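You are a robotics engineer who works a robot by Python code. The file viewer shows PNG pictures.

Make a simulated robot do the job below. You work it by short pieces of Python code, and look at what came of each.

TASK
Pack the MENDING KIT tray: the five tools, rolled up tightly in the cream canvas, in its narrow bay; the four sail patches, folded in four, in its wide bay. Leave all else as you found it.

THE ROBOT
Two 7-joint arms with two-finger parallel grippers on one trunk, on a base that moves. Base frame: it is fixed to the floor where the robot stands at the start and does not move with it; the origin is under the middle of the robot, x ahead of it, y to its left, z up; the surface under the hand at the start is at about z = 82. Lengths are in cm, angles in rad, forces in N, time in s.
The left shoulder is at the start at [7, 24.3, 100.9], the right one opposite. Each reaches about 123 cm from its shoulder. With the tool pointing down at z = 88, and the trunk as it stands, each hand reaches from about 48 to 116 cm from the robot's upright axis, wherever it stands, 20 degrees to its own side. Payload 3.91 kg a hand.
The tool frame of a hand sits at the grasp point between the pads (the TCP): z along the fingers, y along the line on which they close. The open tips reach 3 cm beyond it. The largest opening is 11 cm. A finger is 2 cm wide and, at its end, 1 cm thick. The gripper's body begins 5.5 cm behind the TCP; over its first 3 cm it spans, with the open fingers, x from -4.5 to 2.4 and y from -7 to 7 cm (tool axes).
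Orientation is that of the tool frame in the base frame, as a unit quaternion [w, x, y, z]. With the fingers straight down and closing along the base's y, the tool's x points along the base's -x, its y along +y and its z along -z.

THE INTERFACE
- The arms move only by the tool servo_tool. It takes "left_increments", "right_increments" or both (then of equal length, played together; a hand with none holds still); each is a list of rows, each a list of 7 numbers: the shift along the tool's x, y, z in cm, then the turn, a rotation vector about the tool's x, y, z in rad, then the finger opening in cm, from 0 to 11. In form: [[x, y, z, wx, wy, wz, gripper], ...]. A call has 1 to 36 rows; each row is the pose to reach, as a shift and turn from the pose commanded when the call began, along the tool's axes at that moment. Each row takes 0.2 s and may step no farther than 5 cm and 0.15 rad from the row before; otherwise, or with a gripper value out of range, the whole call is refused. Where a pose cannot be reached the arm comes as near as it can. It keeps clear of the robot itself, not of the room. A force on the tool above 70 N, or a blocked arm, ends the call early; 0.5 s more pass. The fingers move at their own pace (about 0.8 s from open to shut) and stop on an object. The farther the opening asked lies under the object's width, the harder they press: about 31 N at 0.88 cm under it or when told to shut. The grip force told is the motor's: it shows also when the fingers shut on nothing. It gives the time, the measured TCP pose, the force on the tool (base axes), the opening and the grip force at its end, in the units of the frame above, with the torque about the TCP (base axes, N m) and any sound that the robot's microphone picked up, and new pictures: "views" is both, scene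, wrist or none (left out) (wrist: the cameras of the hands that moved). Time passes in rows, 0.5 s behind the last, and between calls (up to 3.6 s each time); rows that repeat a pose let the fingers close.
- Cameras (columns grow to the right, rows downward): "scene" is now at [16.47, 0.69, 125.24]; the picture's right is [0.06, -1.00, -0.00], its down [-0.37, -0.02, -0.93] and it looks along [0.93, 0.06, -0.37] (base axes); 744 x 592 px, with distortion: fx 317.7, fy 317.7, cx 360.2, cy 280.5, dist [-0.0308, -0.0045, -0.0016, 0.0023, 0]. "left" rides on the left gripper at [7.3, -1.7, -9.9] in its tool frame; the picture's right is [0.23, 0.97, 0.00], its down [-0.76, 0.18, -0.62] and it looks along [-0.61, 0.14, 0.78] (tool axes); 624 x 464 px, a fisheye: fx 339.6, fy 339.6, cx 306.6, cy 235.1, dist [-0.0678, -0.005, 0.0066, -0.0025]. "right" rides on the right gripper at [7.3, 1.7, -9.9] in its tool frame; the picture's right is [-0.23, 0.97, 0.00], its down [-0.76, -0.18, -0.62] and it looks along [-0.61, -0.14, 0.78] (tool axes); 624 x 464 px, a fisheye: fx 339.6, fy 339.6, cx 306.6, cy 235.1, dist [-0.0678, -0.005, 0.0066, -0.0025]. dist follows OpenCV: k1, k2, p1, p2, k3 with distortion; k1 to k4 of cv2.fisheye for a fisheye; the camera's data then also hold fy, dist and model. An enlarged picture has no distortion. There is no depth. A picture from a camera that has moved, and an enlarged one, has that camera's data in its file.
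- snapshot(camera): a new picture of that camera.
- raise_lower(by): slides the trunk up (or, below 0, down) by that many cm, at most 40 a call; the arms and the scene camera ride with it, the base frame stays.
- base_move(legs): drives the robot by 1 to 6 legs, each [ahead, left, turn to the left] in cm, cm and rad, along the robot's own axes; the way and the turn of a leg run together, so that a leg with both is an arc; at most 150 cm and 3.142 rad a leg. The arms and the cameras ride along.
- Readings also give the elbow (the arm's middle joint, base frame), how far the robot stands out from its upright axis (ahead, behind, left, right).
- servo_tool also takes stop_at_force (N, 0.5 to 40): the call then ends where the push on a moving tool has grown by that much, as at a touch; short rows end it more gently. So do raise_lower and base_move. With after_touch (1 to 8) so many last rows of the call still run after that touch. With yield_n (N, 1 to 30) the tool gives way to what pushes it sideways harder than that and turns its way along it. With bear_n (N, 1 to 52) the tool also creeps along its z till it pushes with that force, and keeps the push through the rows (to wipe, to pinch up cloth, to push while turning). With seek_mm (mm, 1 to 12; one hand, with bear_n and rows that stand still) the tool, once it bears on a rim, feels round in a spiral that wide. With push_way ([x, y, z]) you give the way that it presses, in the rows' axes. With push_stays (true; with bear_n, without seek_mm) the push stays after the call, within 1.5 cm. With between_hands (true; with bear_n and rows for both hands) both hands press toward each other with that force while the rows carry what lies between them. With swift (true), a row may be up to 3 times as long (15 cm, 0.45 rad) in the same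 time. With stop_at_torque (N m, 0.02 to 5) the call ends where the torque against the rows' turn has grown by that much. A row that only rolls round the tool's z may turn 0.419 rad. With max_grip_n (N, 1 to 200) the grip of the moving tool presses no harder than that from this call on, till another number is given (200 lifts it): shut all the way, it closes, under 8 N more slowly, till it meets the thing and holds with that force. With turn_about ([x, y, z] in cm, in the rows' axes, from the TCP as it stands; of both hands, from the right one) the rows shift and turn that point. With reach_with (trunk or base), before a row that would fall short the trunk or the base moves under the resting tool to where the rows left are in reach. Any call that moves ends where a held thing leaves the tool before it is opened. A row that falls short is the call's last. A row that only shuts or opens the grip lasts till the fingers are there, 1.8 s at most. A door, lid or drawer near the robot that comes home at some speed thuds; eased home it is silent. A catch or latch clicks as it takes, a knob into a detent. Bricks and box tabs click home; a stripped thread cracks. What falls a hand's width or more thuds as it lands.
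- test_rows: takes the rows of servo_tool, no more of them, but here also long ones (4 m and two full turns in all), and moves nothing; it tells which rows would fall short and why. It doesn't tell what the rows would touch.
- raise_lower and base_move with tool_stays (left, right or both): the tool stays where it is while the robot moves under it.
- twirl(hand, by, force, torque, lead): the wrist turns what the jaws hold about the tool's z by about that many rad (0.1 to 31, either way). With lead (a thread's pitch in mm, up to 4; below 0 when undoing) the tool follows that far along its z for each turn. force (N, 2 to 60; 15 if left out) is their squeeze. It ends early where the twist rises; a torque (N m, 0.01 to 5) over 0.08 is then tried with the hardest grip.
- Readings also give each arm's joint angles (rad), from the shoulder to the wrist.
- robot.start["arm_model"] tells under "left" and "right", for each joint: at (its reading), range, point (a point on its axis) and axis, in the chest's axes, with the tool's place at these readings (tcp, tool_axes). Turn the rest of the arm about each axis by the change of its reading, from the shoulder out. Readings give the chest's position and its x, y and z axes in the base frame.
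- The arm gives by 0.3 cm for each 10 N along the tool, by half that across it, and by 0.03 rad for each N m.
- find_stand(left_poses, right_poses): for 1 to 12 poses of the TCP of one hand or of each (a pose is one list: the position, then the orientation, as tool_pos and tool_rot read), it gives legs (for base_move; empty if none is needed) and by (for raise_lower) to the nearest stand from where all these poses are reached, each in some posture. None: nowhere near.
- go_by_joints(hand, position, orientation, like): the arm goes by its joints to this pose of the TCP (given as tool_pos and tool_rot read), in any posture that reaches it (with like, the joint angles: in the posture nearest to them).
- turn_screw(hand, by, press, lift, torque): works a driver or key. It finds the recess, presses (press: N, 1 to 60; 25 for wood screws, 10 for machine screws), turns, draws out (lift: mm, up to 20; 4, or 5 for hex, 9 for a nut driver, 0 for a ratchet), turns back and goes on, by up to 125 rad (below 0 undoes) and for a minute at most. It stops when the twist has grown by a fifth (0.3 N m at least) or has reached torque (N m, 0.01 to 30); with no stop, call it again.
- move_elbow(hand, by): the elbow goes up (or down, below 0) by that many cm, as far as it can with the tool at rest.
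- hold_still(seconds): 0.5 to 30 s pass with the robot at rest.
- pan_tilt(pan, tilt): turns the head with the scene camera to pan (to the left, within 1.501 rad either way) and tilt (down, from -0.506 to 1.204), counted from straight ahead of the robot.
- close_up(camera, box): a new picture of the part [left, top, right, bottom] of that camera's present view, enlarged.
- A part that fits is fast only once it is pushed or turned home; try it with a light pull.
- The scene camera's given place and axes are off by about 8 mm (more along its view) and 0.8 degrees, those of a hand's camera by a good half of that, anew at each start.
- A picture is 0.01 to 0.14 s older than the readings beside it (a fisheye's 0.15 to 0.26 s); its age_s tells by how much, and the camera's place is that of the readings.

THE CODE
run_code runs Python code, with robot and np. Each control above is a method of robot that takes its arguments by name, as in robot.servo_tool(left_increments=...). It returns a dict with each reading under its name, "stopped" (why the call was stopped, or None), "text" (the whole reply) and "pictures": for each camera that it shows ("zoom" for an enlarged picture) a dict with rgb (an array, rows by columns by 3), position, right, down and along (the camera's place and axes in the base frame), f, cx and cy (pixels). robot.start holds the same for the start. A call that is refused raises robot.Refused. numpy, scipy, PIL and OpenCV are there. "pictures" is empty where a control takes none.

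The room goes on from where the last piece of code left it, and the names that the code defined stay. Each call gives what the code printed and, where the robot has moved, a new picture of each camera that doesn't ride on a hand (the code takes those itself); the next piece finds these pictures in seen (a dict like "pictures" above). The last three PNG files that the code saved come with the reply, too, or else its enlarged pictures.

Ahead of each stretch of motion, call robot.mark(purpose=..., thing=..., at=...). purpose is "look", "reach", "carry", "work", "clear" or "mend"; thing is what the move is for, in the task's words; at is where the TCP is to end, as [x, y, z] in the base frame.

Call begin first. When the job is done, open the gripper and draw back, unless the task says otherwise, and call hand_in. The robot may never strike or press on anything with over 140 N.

Request:
begin()

```text
The code runs in /workdir/runs/start0.
time: 0.0
left_tool_pos: [72.48, 31.0, 106.72]
left_tool_rot: [0.0, 0.001, 1.0, 0.0]
left_wrist_force: [0.0, 0.0, 0.0]
left_wrist_torque: [0.0, 0.0, 0.0]
left_opening: 11.0
left_grasp_force: 0.1
left_joint angles: [2.122, 0.951, -1.796, 1.827, -1.215, 1.707, -2.278]
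left_elbow: [36.7, 66.2, 118.2]
right_tool_pos: [84.65, -26.67, 96.86]
right_tool_rot: [0.0, 0.0, 1.0, 0.0]
right_wrist_force: [0.0, 0.0, 0.0]
right_wrist_torque: [0.0, 0.0, 0.0]
right_opening: 11.0
right_grasp_force: 0.0
right_joint angles: [1.765, 0.789, -1.557, 1.59, -1.436, 1.714, -2.328]
right_elbow: [47.0, -60.0, 108.8]
trunk travel left (down, up): [-45.4, 48.6]
robot x, y, heading: [0.08, -0.03, -0.001]
stands out: [91.0, 27.0, 75.0, 68.0]
chest position: [0.98, 0.05, 100.81]
chest axes: [[1.0, 0.0, -0.0098], [0.0, 1.0, -0.0005], [0.0098, 0.0005, 1.0]]
head pan, tilt: [0.061, 0.37]
at 0 s; pictures: scene
```

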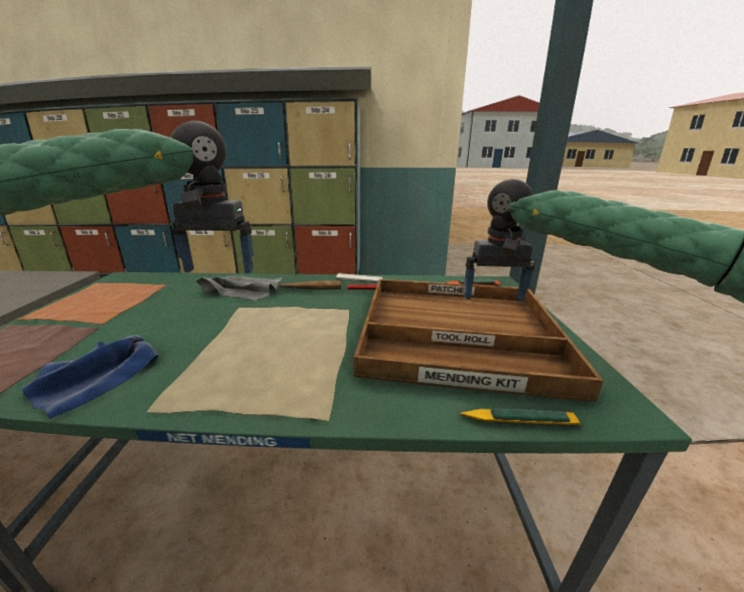

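```python
from PIL import Image
print(robot.start.keys())
print(robot.start['arm_model'])
s=robot.snapshot(camera='scene')
print(s['text']); print({k:v for k,v in s['pictures']['scene'].items() if k!='rgb'})
a=robot.close_up(camera='scene',box=[0,250,200,430]); Image.fromarray(a['pictures']['zoom']['rgb']).save('a.png')
a=robot.close_up(camera='scene',box=[180,240,400,340]); Image.fromarray(a['pictures']['zoom']['rgb']).save('b.png')
a=robot.close_up(camera='scene',box=[340,250,640,450]); Image.fromarray(a['pictures']['zoom']['rgb']).save('c.png')
print({k:v for k,v in a['pictures']['zoom'].items() if k!='rgb'})
```

```text
dict_keys(['stopped', 'text', 'time', 'left_tool_pos', 'left_tool_rot', 'left_wrist_force', 'left_wrist_torque', 'left_opening', 'left_grasp_force', 'left_joint angles', 'left_elbow', 'right_tool_pos', 'right_tool_rot', 'right_wrist_force', 'right_wrist_torque', 'right_opening', 'right_grasp_force', 'right_joint angles', 'right_elbow', 'trunk travel left (down, up)', 'robot x, y, heading', 'stands out', 'chest position', 'chest axes', 'head pan, tilt', 'pictures', 'arm_model'])
{'left': {'at': [2.12232, 0.95103, -1.79647, 1.82684, -1.21562, 1.70693, -2.27818], 'range': [[-1.15192, 2.96706], [-0.40143, 2.56563], [-2.56563, 2.56563], [0.03491, 2.51327], [-2.86234, 2.86234], [-2.00713, 2.00713], [-3.00197, 3.00197]], 'point': [[6.01, 15.54, 0.14], [6.01, 24.2, 0.14], [13.99, 37.41, 5.17], [35.54, 66.11, 17.75], [48.28, 56.46, 21.42], [70.03, 30.87, 26.4], [70.13, 30.88, 20.9]], 'axis': [[0.0, -1.0, -0.0005], [-0.5323, -0.0004, 0.8466], [-0.4918, -0.8138, -0.3095], [0.3645, 0.1304, -0.922], [-0.6405, 0.7539, -0.1466], [0.7605, 0.6491, 0.0153], [-0.0188, -0.0015, 0.9998]], 'slides': [False, False, False, False, False, False, False], 'tcp': [70.38, 30.9, 7.4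], 'tool_axes': [[-0.9998, 0.001, -0.0188], [0.001, 1.0, 0.0015], [0.0188, 0.0015, -0.9998]]}, 'right': {'at': [1.76505, 0.78837, -1.55614, 1.58999, -1.43728, 1.71356, -2.32897], 'range': [[-1.15192, 2.96706], [-0.40143, 2.56563], [-2.56563, 2.56563], [0.03491, 2.51327], [-2.86234, 2.86234], [-2.00713, 2.00713], [-3.00197, 3.00197]], 'point': [[6.01, -15.63, 0.13], [6.01, -24.3, 0.12], [17.21, -35.8, 2.43], [45.92, -60.04, 8.42], [59.36, -51.15, 11.44], [82.38, -26.76, 16.73], [82.48, -26.76, 11.23]], 'axis': [[0.0, -1.0, -0.0005], [0.2026, 0.0004, -0.9793], [0.6904, -0.7093, 0.1425], [-0.2128, -0.0108, 0.977], [0.6781, 0.7183, 0.1556], [-0.7256, 0.688, -0.0141], [0.0195, 0.0001, -0.9998]], 'slides': [False, False, False, False, False, False, False], 'tcp': [82.75, -26.76, -2.27], 'tool_axes': [[-0.9998, 0.0006, -0.0195], [0.0006, 1.0, 0.0001], [0.0195, 0.0001, -0.9998]]}}
taken
{'position': array([ 16.47,   0.69, 125.24]), 'right': array([ 6.090e-02, -9.981e-01, -1.000e-04]), 'down': array([-0.3698, -0.0224, -0.9288]), 'along': array([ 0.9271,  0.0566, -0.3705]), 'f': 317.7, 'cx': 360.2, 'cy': 280.5, 'fy': 317.7, 'dist': array([-0.0308, -0.0045, -0.0016,  0.0023,  0.    ]), 'model': 'radial', 'age_s': 0.03}
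{'position': array([ 16.47,   0.69, 125.24]), 'right': array([ 6.090e-02, -9.981e-01, -1.000e-04]), 'down': array([-0.3698, -0.0224, -0.9288]), 'along': array([ 0.9271,  0.0566, -0.3705]), 'f': 760.4, 'cx': 49.4, 'cy': 120.1, 'age_s': 0.03}
at 0 s; pictures: a.png, b.png, c.png
```

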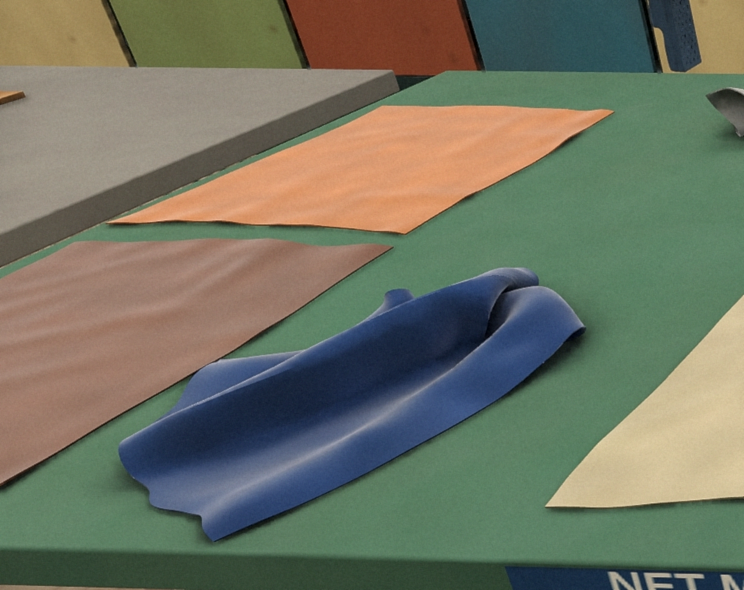

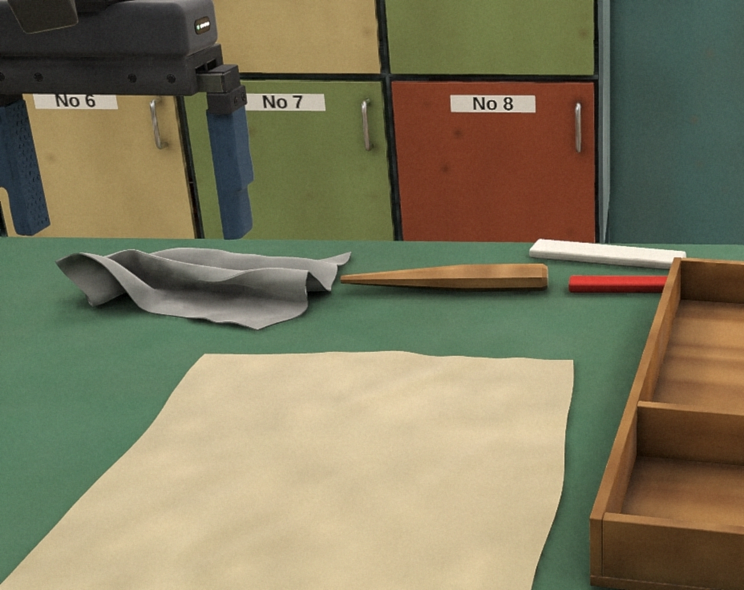

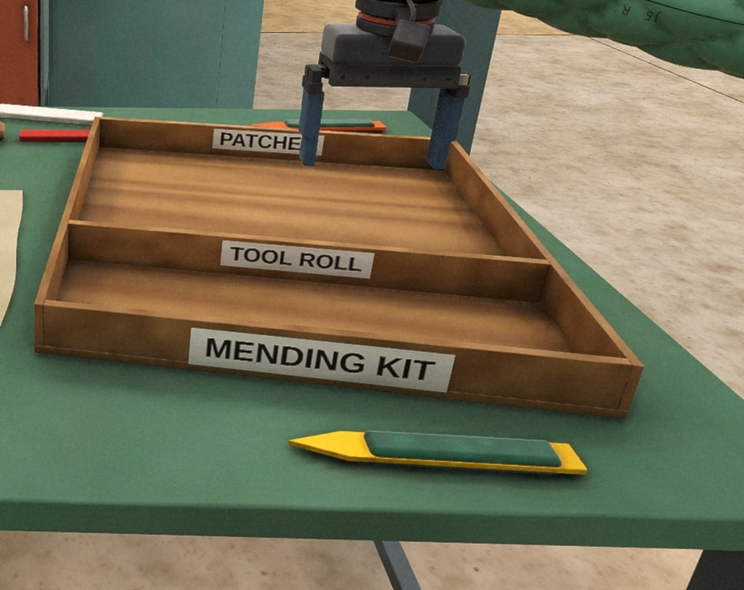

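```python
for c in ['left','right']:
    s=robot.snapshot(camera=c); p=s['pictures'][c]
    Image.fromarray(p['rgb']).resize((1248,928),Image.LANCZOS).save(c+'.png')
    print({k:v for k,v in p.items() if k!='rgb'})
```

```text
{'position': array([ 65.12,  29.27, 116.67]), 'right': array([-2.256e-01,  9.742e-01,  4.000e-04]), 'down': array([0.7617, 0.1762, 0.6235]), 'along': array([ 0.6073,  0.1409, -0.7818]), 'f': 339.6, 'cx': 306.6, 'cy': 235.1, 'fy': 339.6, 'dist': array([-0.0678, -0.005 ,  0.0066, -0.0025]), 'model': 'fisheye', 'age_s': 0.183}
{'position': array([ 77.31, -24.91, 106.71]), 'right': array([ 2.283e-01,  9.736e-01, -8.000e-04]), 'down': array([ 0.7608, -0.1779,  0.624 ]), 'along': array([ 0.6075, -0.143 , -0.7814]), 'f': 339.6, 'cx': 306.6, 'cy': 235.1, 'fy': 339.6, 'dist': array([-0.0678, -0.005 ,  0.0066, -0.0025]), 'model': 'fisheye', 'age_s': 0.229}
at 0 s; pictures: left.png, right.png
```

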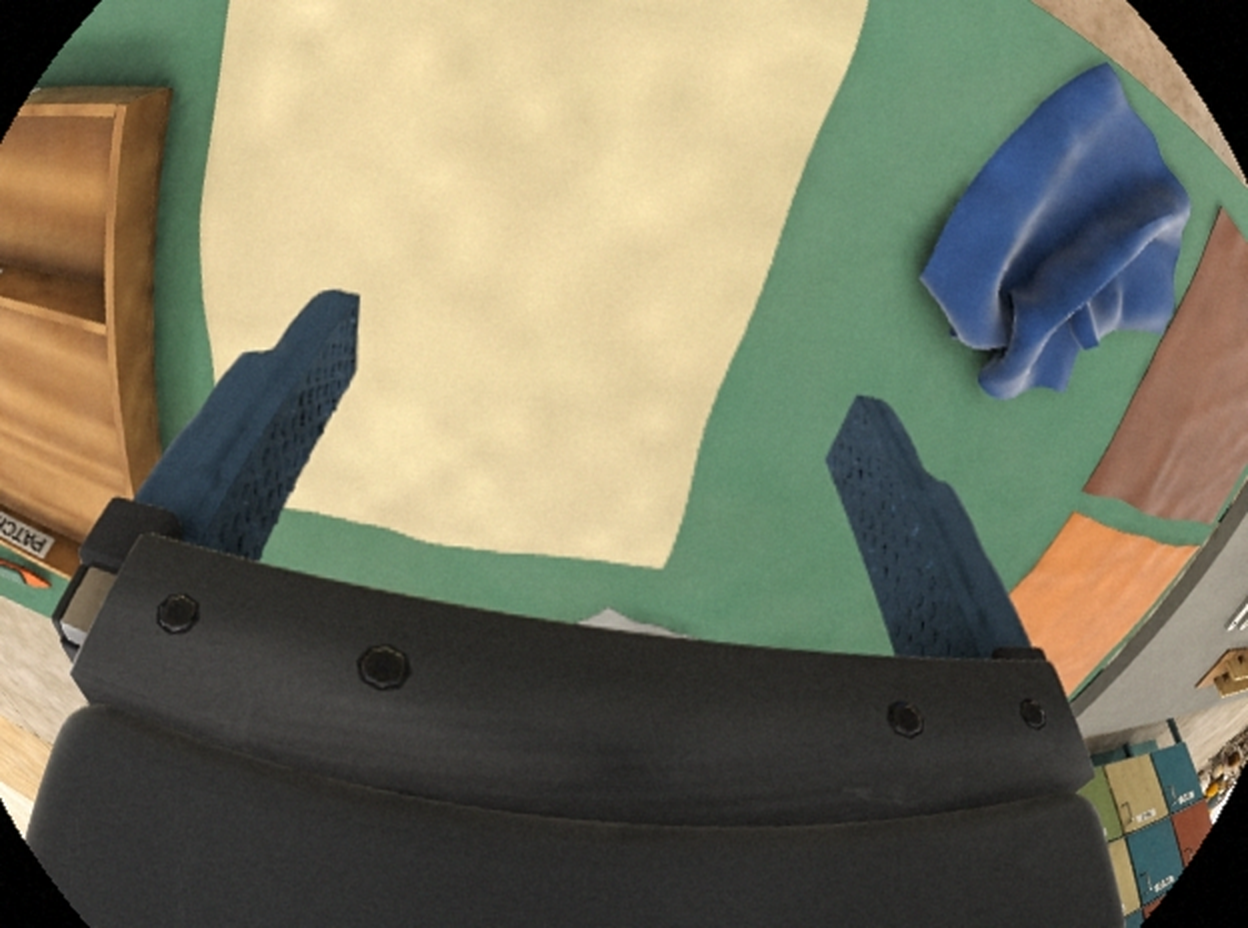

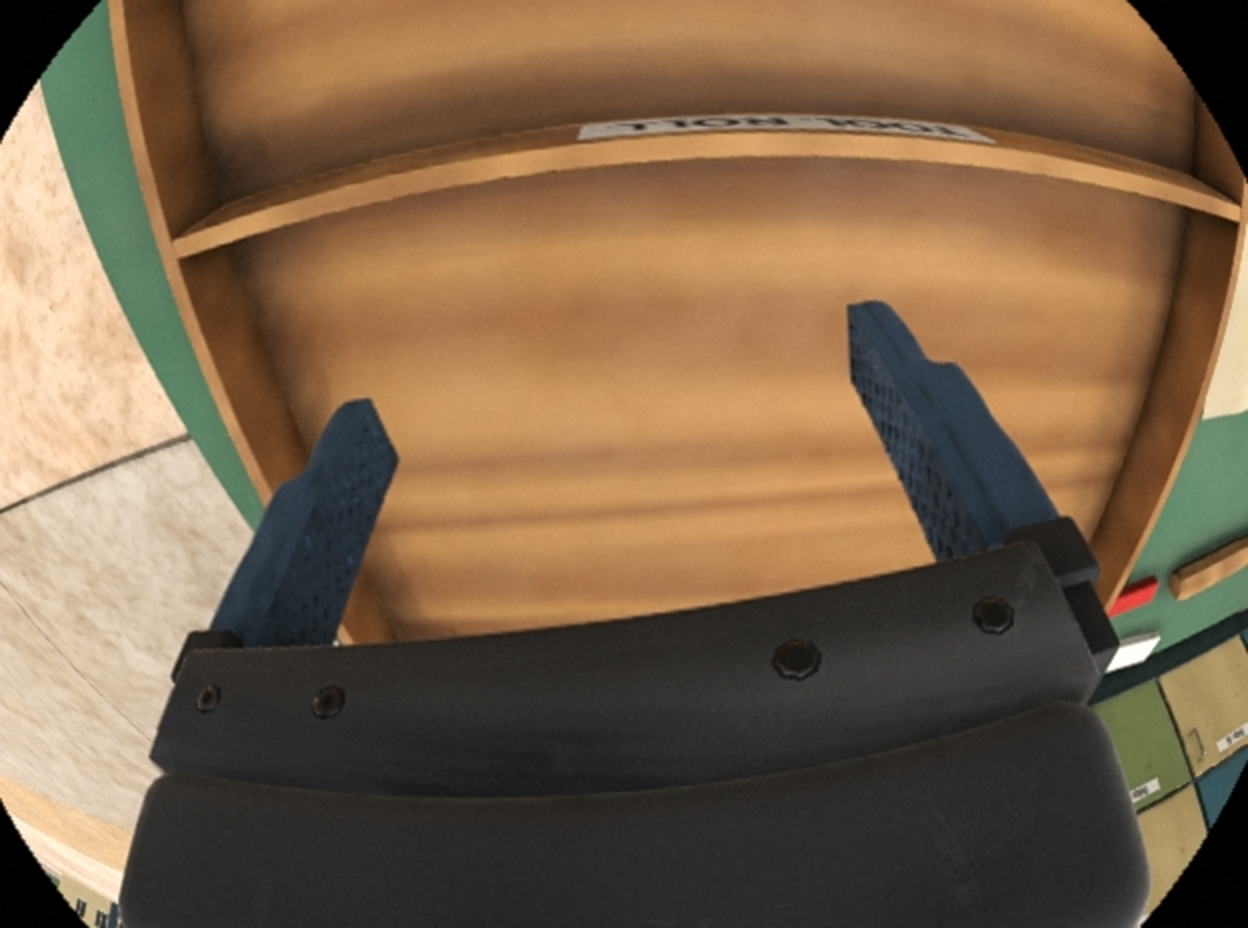

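```python
import cv2
from scipy.spatial.transform import Rotation as Rot
def camR(p): return np.array([p['right'],p['down'],p['along']])
def proj(p,P):
    P=np.asarray(P,float); sh=P.shape[:-1]
    X=(P.reshape(-1,3)-p['position'])@camR(p).T
    z=X[:,2]; m=p.get('model')
    if m=='fisheye':
        r=np.hypot(X[:,0],X[:,1]); th=np.arctan2(r,z); k=p['dist']
        td=th*(1+k[0]*th**2+k[1]*th**4+k[2]*th**6+k[3]*th**8)
        u=X[:,0]/np.maximum(r,1e-9)*td; v=X[:,1]/np.maximum(r,1e-9)*td
        bad=th>1.35
    else:
        bad=z<1e-3; z=np.where(bad,1,z)
        x=X[:,0]/z;y=X[:,1]/z
        if m=='radial':
            k1,k2,p1,p2,k3=p['dist']; r2=x*x+y*y
            bad|=r2>3.2
            g=1+k1*r2+k2*r2**2+k3*r2**3
            u=x*g+2*p1*x*y+p2*(r2+2*x*x); v=y*g+p1*(r2+2*y*y)+2*p2*x*y
        else: u,v=x,y
    o=np.stack([u*p['f']+p['cx'],v*p.get('fy',p['f'])+p['cy']],-1); o[bad]=-1e4
    return o.reshape(sh+(2,))
def ray(p,uv):
    uv=np.asarray(uv,float).reshape(-1,2); m=p.get('model')
    K=np.array([[p['f'],0,p['cx']],[0,p.get('fy',p['f']),p['cy']],[0,0,1]])
    if m=='fisheye': n=cv2.fisheye.undistortPoints(uv[:,None],K,np.array(p['dist'],float))[:,0]
    elif m=='radial': n=cv2.undistortPointsIter(uv[:,None],K,np.array(p['dist'],float),None,None,(3,50,1e-9))[:,0]
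    else: n=(uv-[p['cx'],p['cy']])/p['f']
    d=np.c_[n,np.ones(len(n))]@camR(p)
    return d/np.linalg.norm(d,axis=1,keepdims=True)
def hit(p,uv,z=82.):
    d=ray(p,uv); t=(z-p['position'][2])/d[:,2]
    return p['position']+d*t[:,None]
def tri(ps,uvs):
    A=np.zeros((3,3));b=np.zeros(3);ds=[]
    for p,uv in zip(ps,uvs):
        d=ray(p,uv)[0];M=np.eye(3)-np.outer(d,d);A+=M;b+=M@p['position'];ds.append(M)
    X=np.linalg.solve(A,b)
    return X,[round(float(np.linalg.norm(M@(X-p['position']))),2) for M,p in zip(ds,ps)]
def ortho(p,xr,yr,z=82.,s=8,grid=10,name=None):
    # picture: up = +x, left = +y
    xs=np.arange(xr[1],xr[0],-1/s); ys=np.arange(yr[1],yr[0],-1/s)
    Y,X=np.meshgrid(ys,xs); uv=proj(p,np.stack([X,Y,np.full_like(X,z)],-1)).astype(np.float32)
    im=cv2.remap(np.ascontiguousarray(p['rgb']),uv[...,0],uv[...,1],cv2.INTER_CUBIC)
    if grid: im=drawgrid(im,xr,yr,s,grid)
    if name: Image.fromarray(im).save(name)
    return im
def drawgrid(im,xr,yr,s,grid):
    ov=im.copy()
    for x in np.arange(np.ceil(xr[0]/grid)*grid,xr[1],grid):
        r=int(round((xr[1]-x)*s)); cv2.line(ov,(0,r),(im.shape[1],r),(255,255,255),1)
    for y in np.arange(np.ceil(yr[0]/grid)*grid,yr[1],grid):
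        c=int(round((yr[1]-y)*s)); cv2.line(ov,(c,0),(c,im.shape[0]),(255,255,255),1)
    im=cv2.addWeighted(ov,.3,im,.7,0)
    for x in np.arange(np.ceil(xr[0]/grid)*grid,xr[1],grid):
        r=int(round((xr[1]-x)*s)); cv2.putText(im,'%g'%x,(2,r-2),0,.45,(255,255,0),1)
    for y in np.arange(np.ceil(yr[0]/grid)*grid,yr[1],grid):
        c=int(round((yr[1]-y)*s)); cv2.putText(im,'%g'%y,(c+2,12),0,.45,(255,255,0),1)
    return im
S0=robot.snapshot(camera='scene')['pictures']['scene']
L0=robot.snapshot(camera='left')['pictures']['left']
R0=robot.snapshot(camera='right')['pictures']['right']
ortho(S0,(45,145),(-60,115),s=8,name='a.png')
ortho(L0,(45,145),(-60,115),s=8,name='b.png')
ortho(R0,(45,145),(-60,115),s=8,name='c.png');
```

```text
at 0 s; pictures: a.png, b.png, c.png
```

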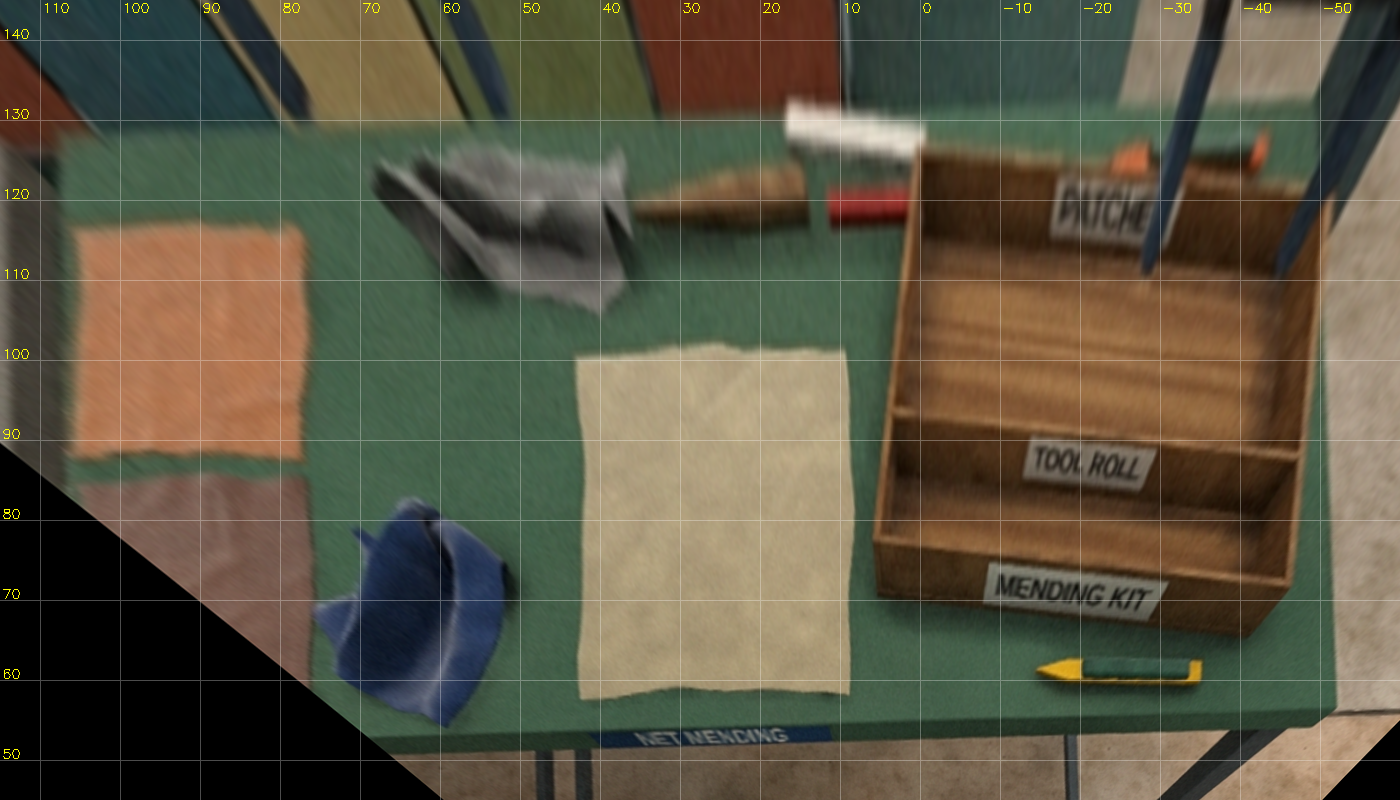

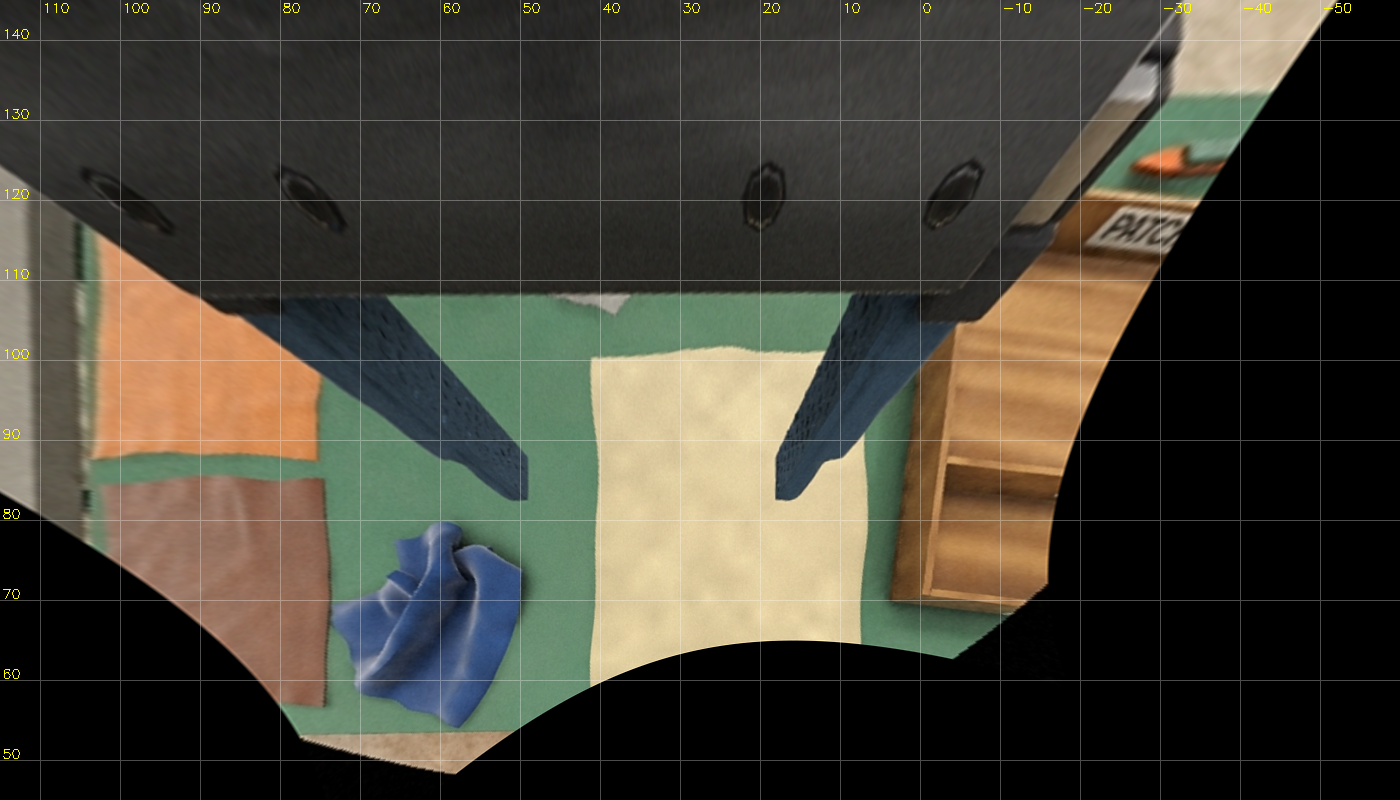

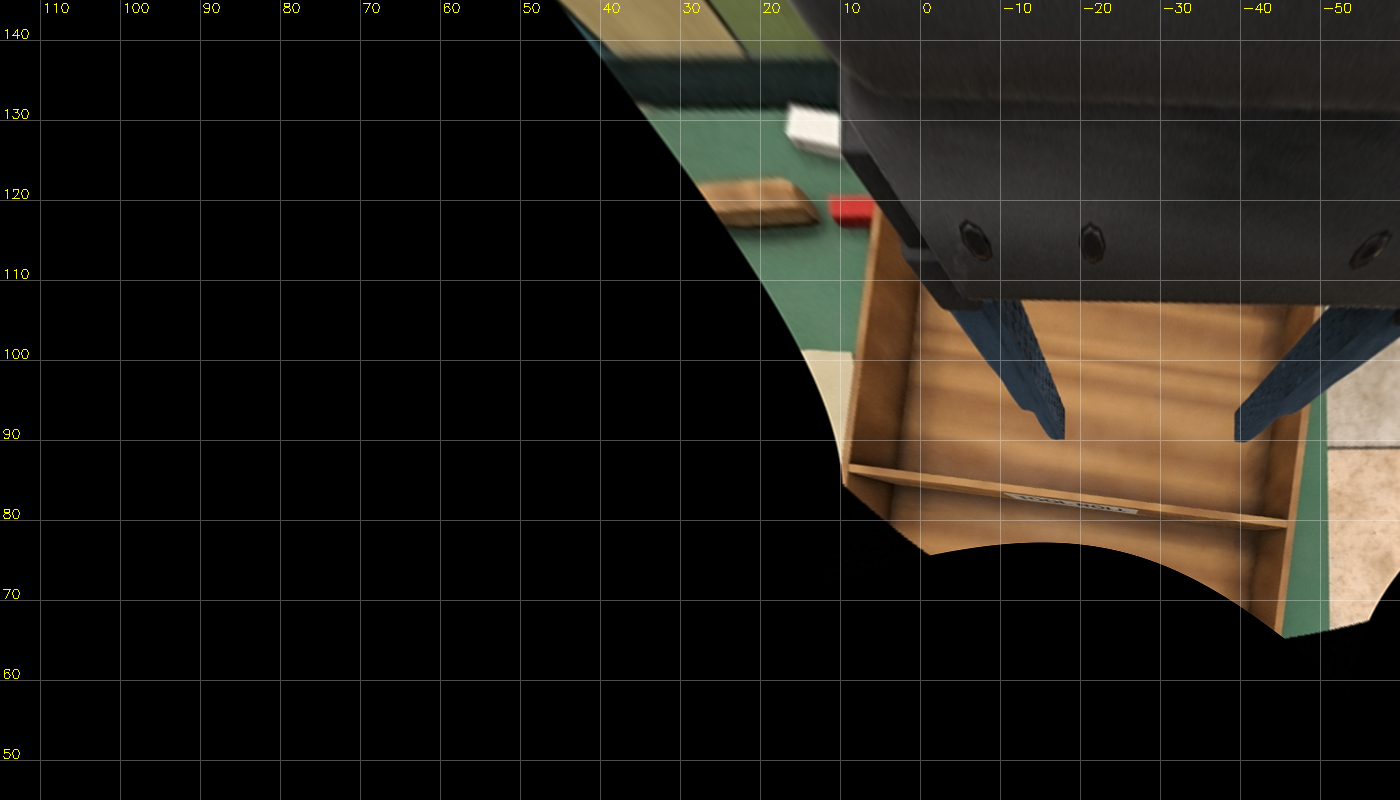

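```python
robot.mark(purpose='look',thing='table with tools, canvas and patches',at=[84.6,-26.7,126.9])
r=robot.raise_lower(by=30)
r=robot.pan_tilt(pan=0.28,tilt=0.75)
print(r['text'])
S1=robot.snapshot(camera='scene')['pictures']['scene']
L1=robot.snapshot(camera='left')['pictures']['left']
R1=robot.snapshot(camera='right')['pictures']['right']
ortho(S1,(45,145),(-60,115),s=8,name='a.png')
ortho(L1,(45,145),(-60,115),s=8,name='b.png')
ortho(R1,(45,145),(-60,115),s=8,name='c.png');
```

```text
time: 5.5
left_tool_pos: [72.51, 31.03, 136.68]
left_tool_rot: [-0.001, 0.001, 1.0, 0.0]
left_wrist_force: [0.0, -0.2, -0.1]
left_wrist_torque: [0.03, 0.0, -0.01]
left_opening: 11.0
left_grasp_force: 0.1
left_joint angles: [2.124, 0.955, -1.796, 1.833, -1.213, 1.709, -2.276]
left_elbow: [36.5, 66.3, 148.1]
right_tool_pos: [84.67, -26.64, 126.84]
right_tool_rot: [-0.001, 0.0, 1.0, -0.001]
right_wrist_force: [-0.3, 0.1, 0.2]
right_wrist_torque: [-0.02, -0.04, 0.0]
right_opening: 11.0
right_grasp_force: 0.1
right_joint angles: [1.766, 0.792, -1.557, 1.597, -1.435, 1.714, -2.325]
right_elbow: [46.9, -60.1, 138.8]
trunk travel left (down, up): [-75.4, 18.6]
robot x, y, heading: [0.08, -0.03, -0.001]
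stands out: [91.0, 27.0, 75.0, 68.0]
chest position: [1.28, 0.06, 130.73]
chest axes: [[1.0, 0.0, -0.0098], [0.0, 1.0, -0.0005], [0.0098, 0.0005, 1.0]]
head pan, tilt: [0.279, 0.75]
at 5 s; pictures: scene, a.png, b.png, c.png
```

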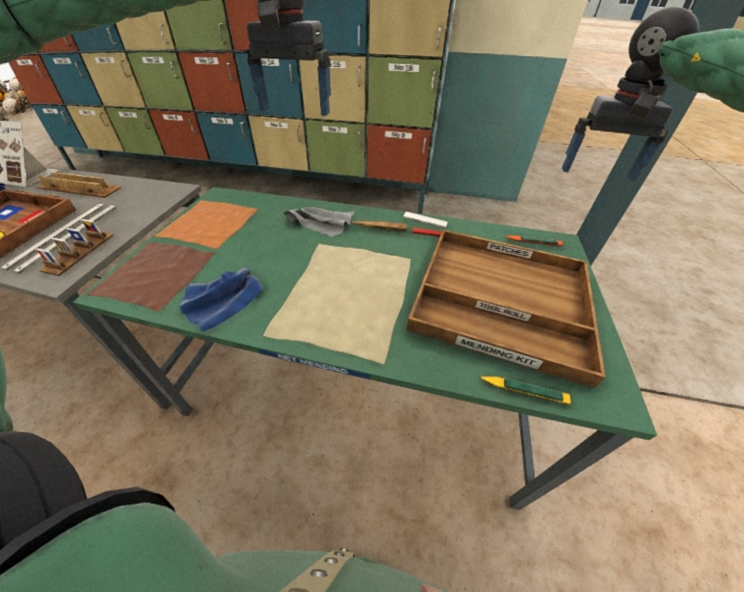

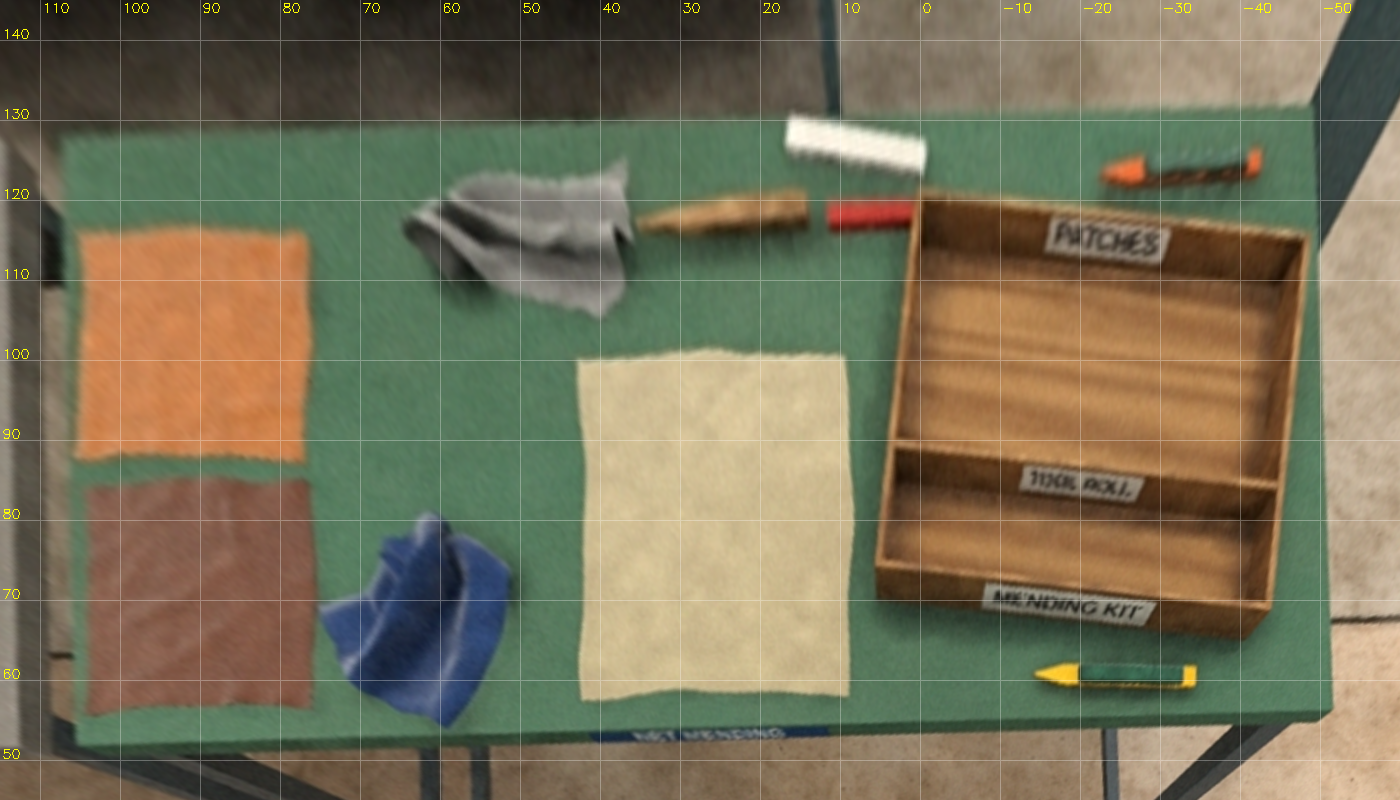

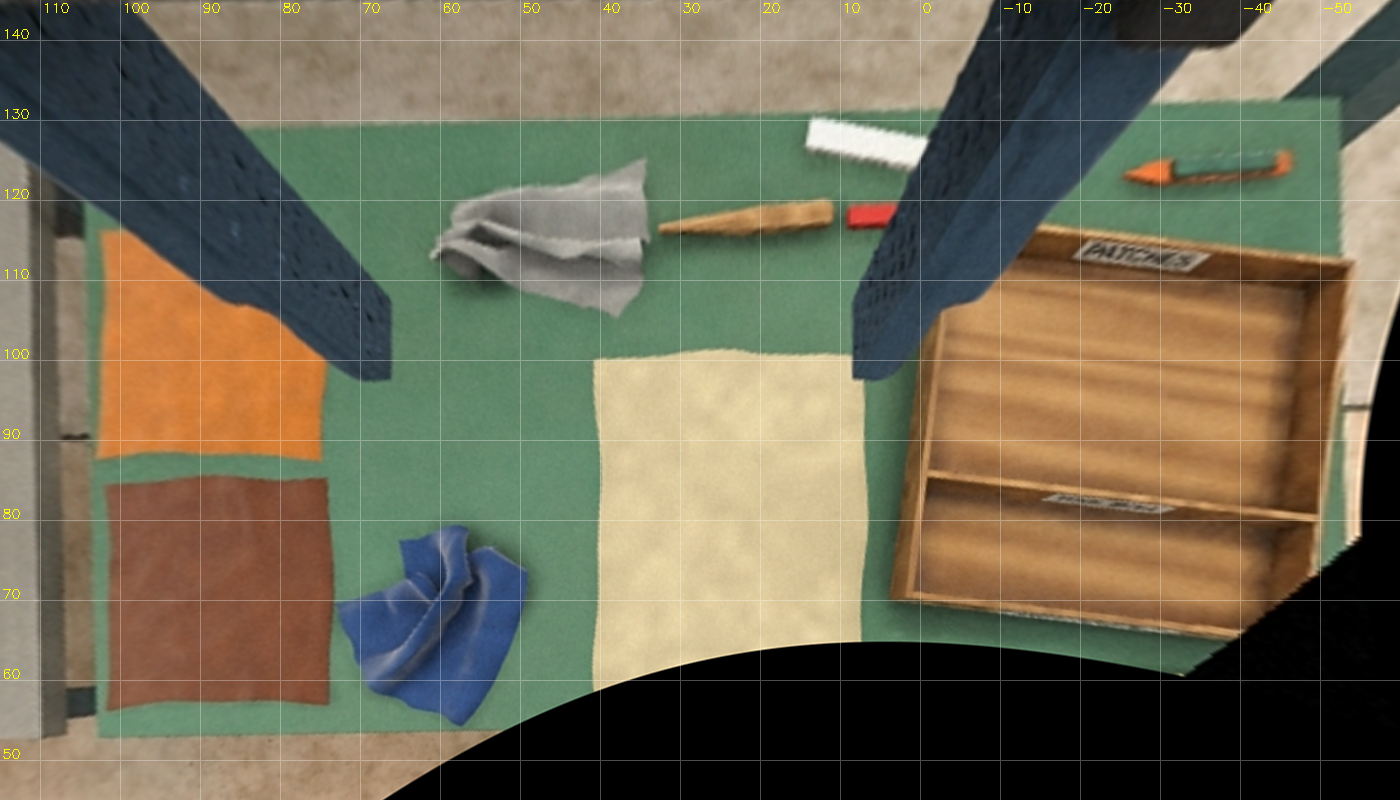

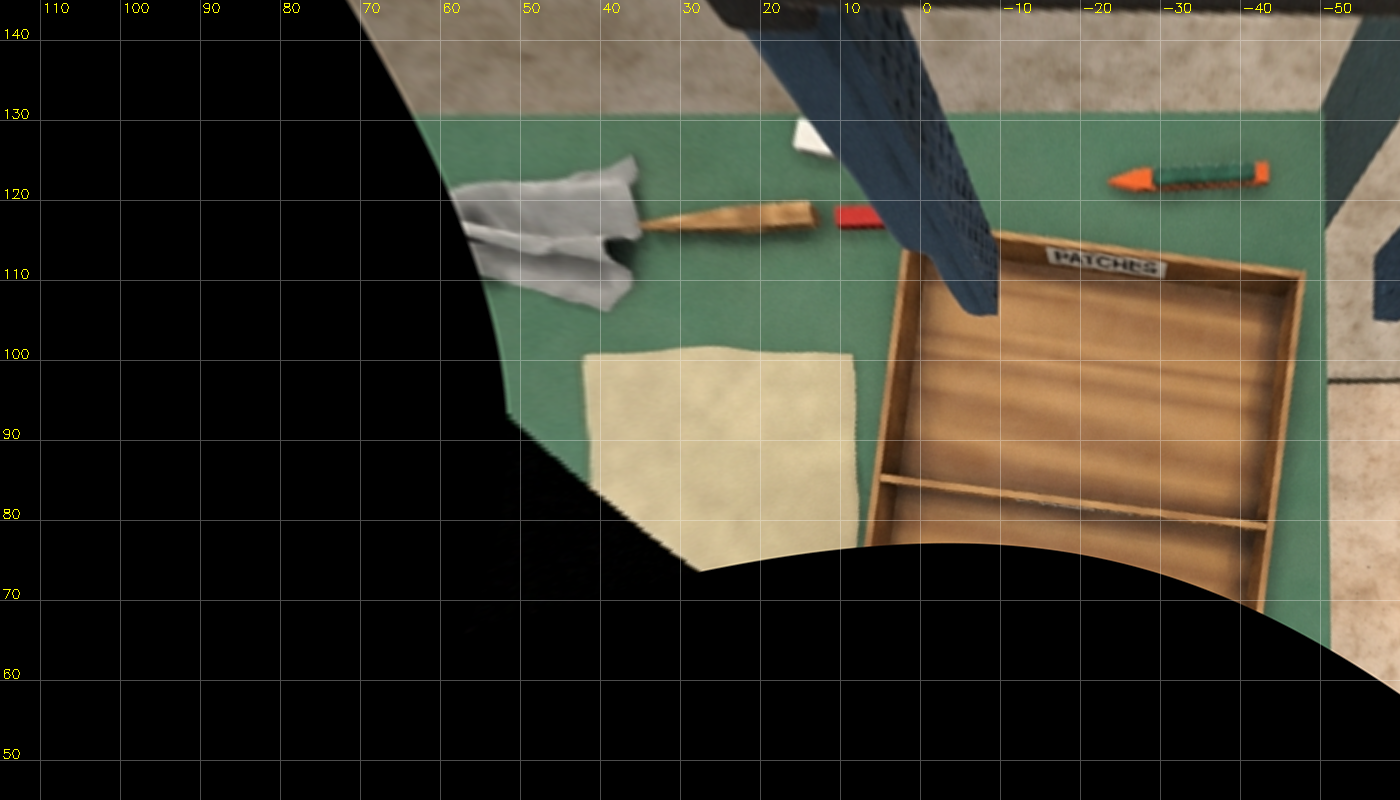

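```python
def zoom(cam,box,name=None):
    p=robot.close_up(camera=cam,box=[int(round(b)) for b in box])['pictures']['zoom']
    if name: Image.fromarray(p['rgb']).save(name)
    return p
Za=zoom('scene',[345,180,469,279],'a.png')
Zb=zoom('scene',[0,130,170,300],'b.png')
Zc=zoom('scene',[465,330,589,429],'c.png')
```

```text
at 5 s; pictures: a.png, b.png, c.png
```

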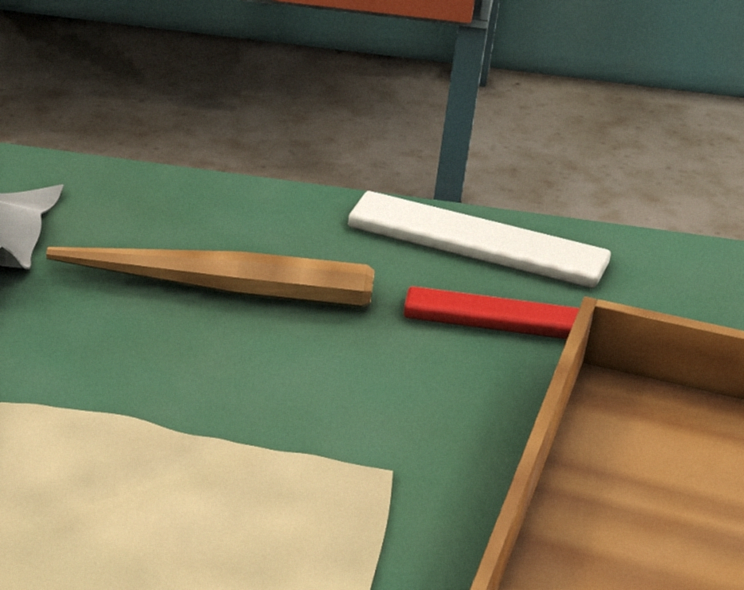

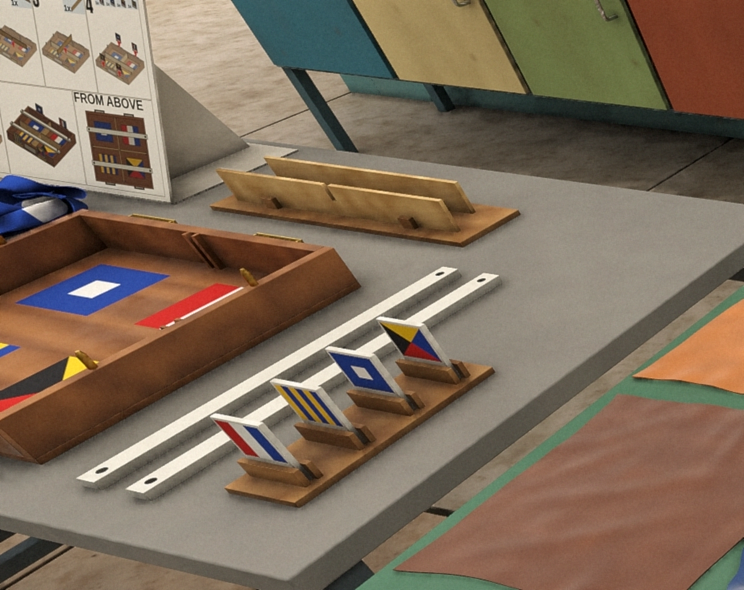

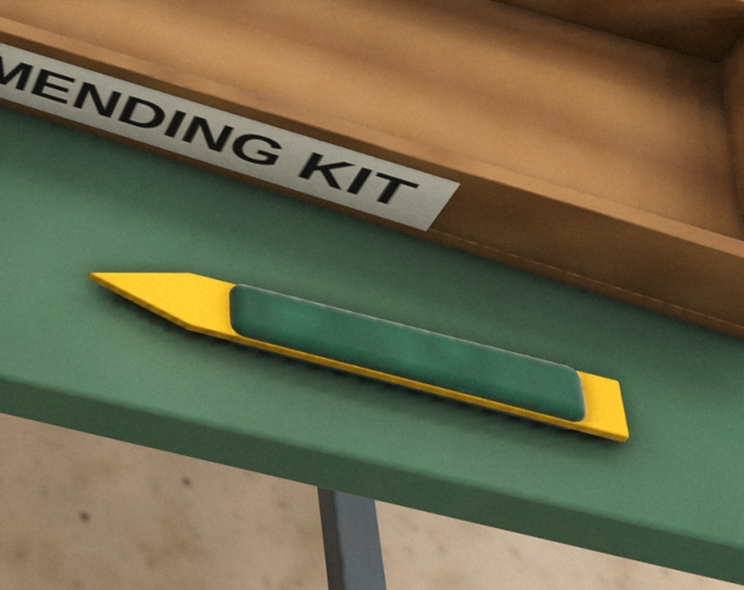

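```python
from scipy.optimize import least_squares
def o2w(c,r,s=8): return np.array([145-r/s,115-c/s,82.])
F={ # name: {pic:(col,row) in the ortho pictures}
'cFL':{'S0':(576,357),'S1':(578,361),'L0':(591,358),'L1':(594,360),'R1':(583,355)},
'cFR':{'S0':(846,350),'S1':(845,354),'R1':(853,354),'R0':(852,352)},
'cNR':{'S0':(850,694),'S1':(849,696)},
'cNL':{'S0':(582,699),'S1':(583,700)},
'oNR':{'S0':(302,461),'S1':(304,462),'L0':(318,460),'L1':(322,460)},
'oNL':{'S0':(73,458),'S1':(77,459),'L0':(92,459),'L1':(97,459)},
'bFR':{'S0':(307,478),'S1':(311,481),'L0':(325,478),'L1':(328,479)},
'bNR':{'S1':(313,707),'L0':(326,706),'L1':(329,705)},
'bNL':{'S1':(88,716),'L1':(107,711)},
'gN':{'S0':(602,315),'S1':(602,317),'L0':(615,314),'L1':(619,317),'R1':(609,312)},
'blN':{'S0':(446,727),'S1':(447,727),'L0':(459,728),'L1':(461,726)},
'tFR':{'S1':(1312,103),'L1':(1341,97),'R1':(1323,110)},
'oTip':{'S1':(1099,175),'L1':(1124,175),'R1':(1106,181),'L0':(1130,166)},
'trNL':{'S0':(877,596),'S1':(877,599),'L0':(891,600),'L1':(892,599)},
}
PIC={'S0':S0,'S1':S1,'L0':L0,'L1':L1,'R0':R0,'R1':R1}
obs=[(n,k,proj(PIC[k],o2w(*v))) for n,d in F.items() for k,v in d.items()]
def fix(p,d):
    q=dict(p);R=camR(p); q['position']=p['position']+R.T@d[:3]
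    R2=Rot.from_rotvec(d[3:]).as_matrix().T@R
    q['right'],q['down'],q['along']=R2; return q
names=list(F)
def res(v):
    D={'S':v[:6],'L':v[6:12],'R':v[12:18]}; zt=v[18]; X=v[19:].reshape(-1,3); o=[]
    for n,k,uv in obs: o+=list((proj(fix(PIC[k],D[k[0]]),X[names.index(n)])-uv)/0.7)
    o+=list(D['S']/[.5,.5,.8,.009,.009,.009])+list(D['L']/[.3,.3,.3,.005,.005,.005])+list(D['R']/[.3,.3,.3,.005,.005,.005])
    o+=[(X[i,2]-zt)/(0.5 if n in('gN','blN','oTip') else .2) for i,n in enumerate(names)]+[(zt-82)/.7]
    return np.array(o)
v0=np.r_[np.zeros(18),82,np.concatenate([o2w(*list(F[n].values())[0]) for n in names])]
sol=least_squares(res,v0,loss='soft_l1'); v=sol.x
np.set_printoptions(precision=3,suppress=True,linewidth=150)
print(v[:18].reshape(3,6),v[18]); print(np.abs(sol.fun).max(),sol.fun.std())
for n,x in zip(names,v[19:].reshape(-1,3)): print(n,x)
CAL={'scene':v[:6],'left':v[6:12],'right':v[12:18]}
Zl=zoom('left',[120,120,480,388],'a.png'); print({k:v for k,v in Zl.items() if k!='rgb'})
Zr=zoom('right',[120,120,480,388],'b.png')
```

```text
[[ 0.375  0.242  0.256  0.001  0.006  0.002]
 [ 0.12  -0.045  0.31   0.002  0.007  0.003]
 [ 0.023 -0.003 -0.161 -0.001  0.002 -0.011]] 82.34739838760163
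2.1546272010974827 0.4084988488558473
cFL [99.57  41.36  82.359]
cFR [100.211   8.158  82.337]
cNR [57.874  7.982 82.349]
cNL [57.475 40.937 82.35 ]
oNR [87.162 75.25  82.309]
oNL [ 87.322 103.112  82.442]
bFR [84.882 74.434 82.329]
bNR [56.747 74.216 82.368]
bNL [ 55.882 102.056  82.323]
gN [104.977  38.354  82.294]
blN [54.121 57.68  82.37 ]
tFR [131.381 -50.022  82.344]
oTip [121.618 -23.137  82.856]
trNL [69.985  4.528 82.29 ]
{'position': array([ 65.16,  29.31, 146.64]), 'right': array([-0.225,  0.974,  0.   ]), 'down': array([0.762, 0.176, 0.623]), 'along': array([ 0.607,  0.14 , -0.782]), 'f': 465.1, 'cx': 327.1, 'cy': 273.7, 'age_s': 0.189}
at 5 s; pictures: a.png, b.png
```

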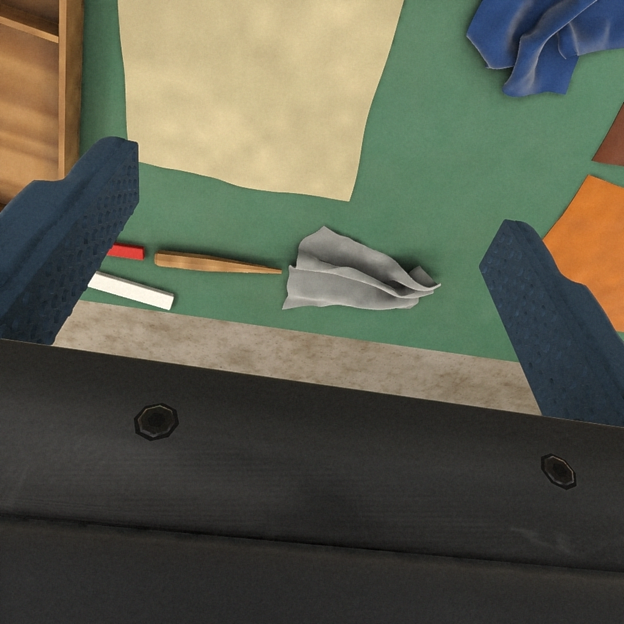

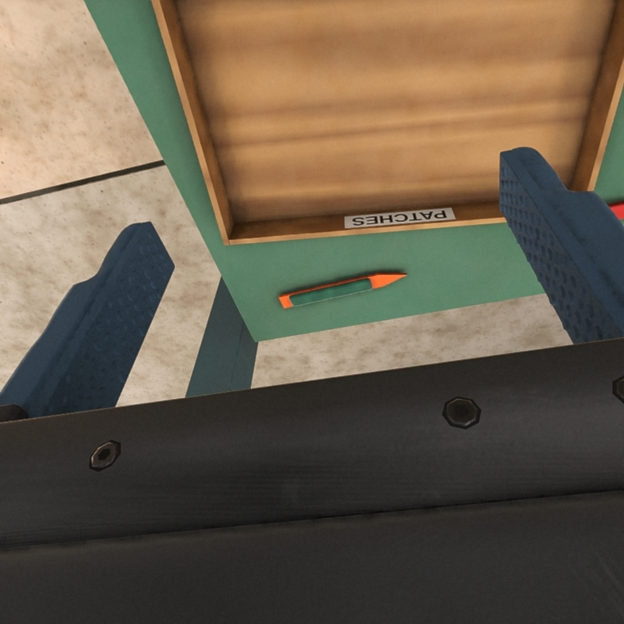

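```python
def snap(cam): return fix(robot.snapshot(camera=cam)['pictures'][cam],CAL[cam])
def zoom(cam,box,name=None):
    p=robot.close_up(camera=cam,box=[int(round(b)) for b in box])['pictures']['zoom']
    if name: Image.fromarray(p['rgb']).save(name)
    return fix(p,CAL[cam])
def zoomw(cam,xr,yr,z=82.3,name=None,zh=0):
    p=snap(cam); X,Y=np.meshgrid(np.linspace(*xr,5),np.linspace(*yr,5))
    P=np.stack([X,Y,np.full_like(X,z)],-1).reshape(-1,3)
    uv=proj(p,np.r_[P,P+[0,0,zh]]); uv=uv[uv[:,0]>-9000]; H,W=p['rgb'].shape[:2]
    b=[max(0,uv[:,0].min()),max(0,uv[:,1].min()),min(W,uv[:,0].max()),min(H,uv[:,1].max())]
    return zoom(cam,b,name)
def top(cam,xr,yr,z=82.3,name='a.png',grid=2,s=None):
    p=zoomw(cam,xr,yr,z); s=s or min(1100/(yr[1]-yr[0]),900/(xr[1]-xr[0]))
    ortho(p,xr,yr,z=z,s=s,grid=grid,name=name); print(name,'scale',round(s,2),'top x',xr[1],'left y',yr[1]); return p
top('scene',(110,134),(-6,38),z=83,name='a.png')
top('right',(112,132),(-48,-16),z=83,name='b.png')
top('scene',(52,74),(-42,-8),z=83,name='c.png');
```

```text
a.png scale 25.0 top x 134 left y 38
b.png scale 34.38 top x 132 left y -16
c.png scale 32.35 top x 74 left y -8
at 5 s; pictures: a.png, b.png, c.png
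```

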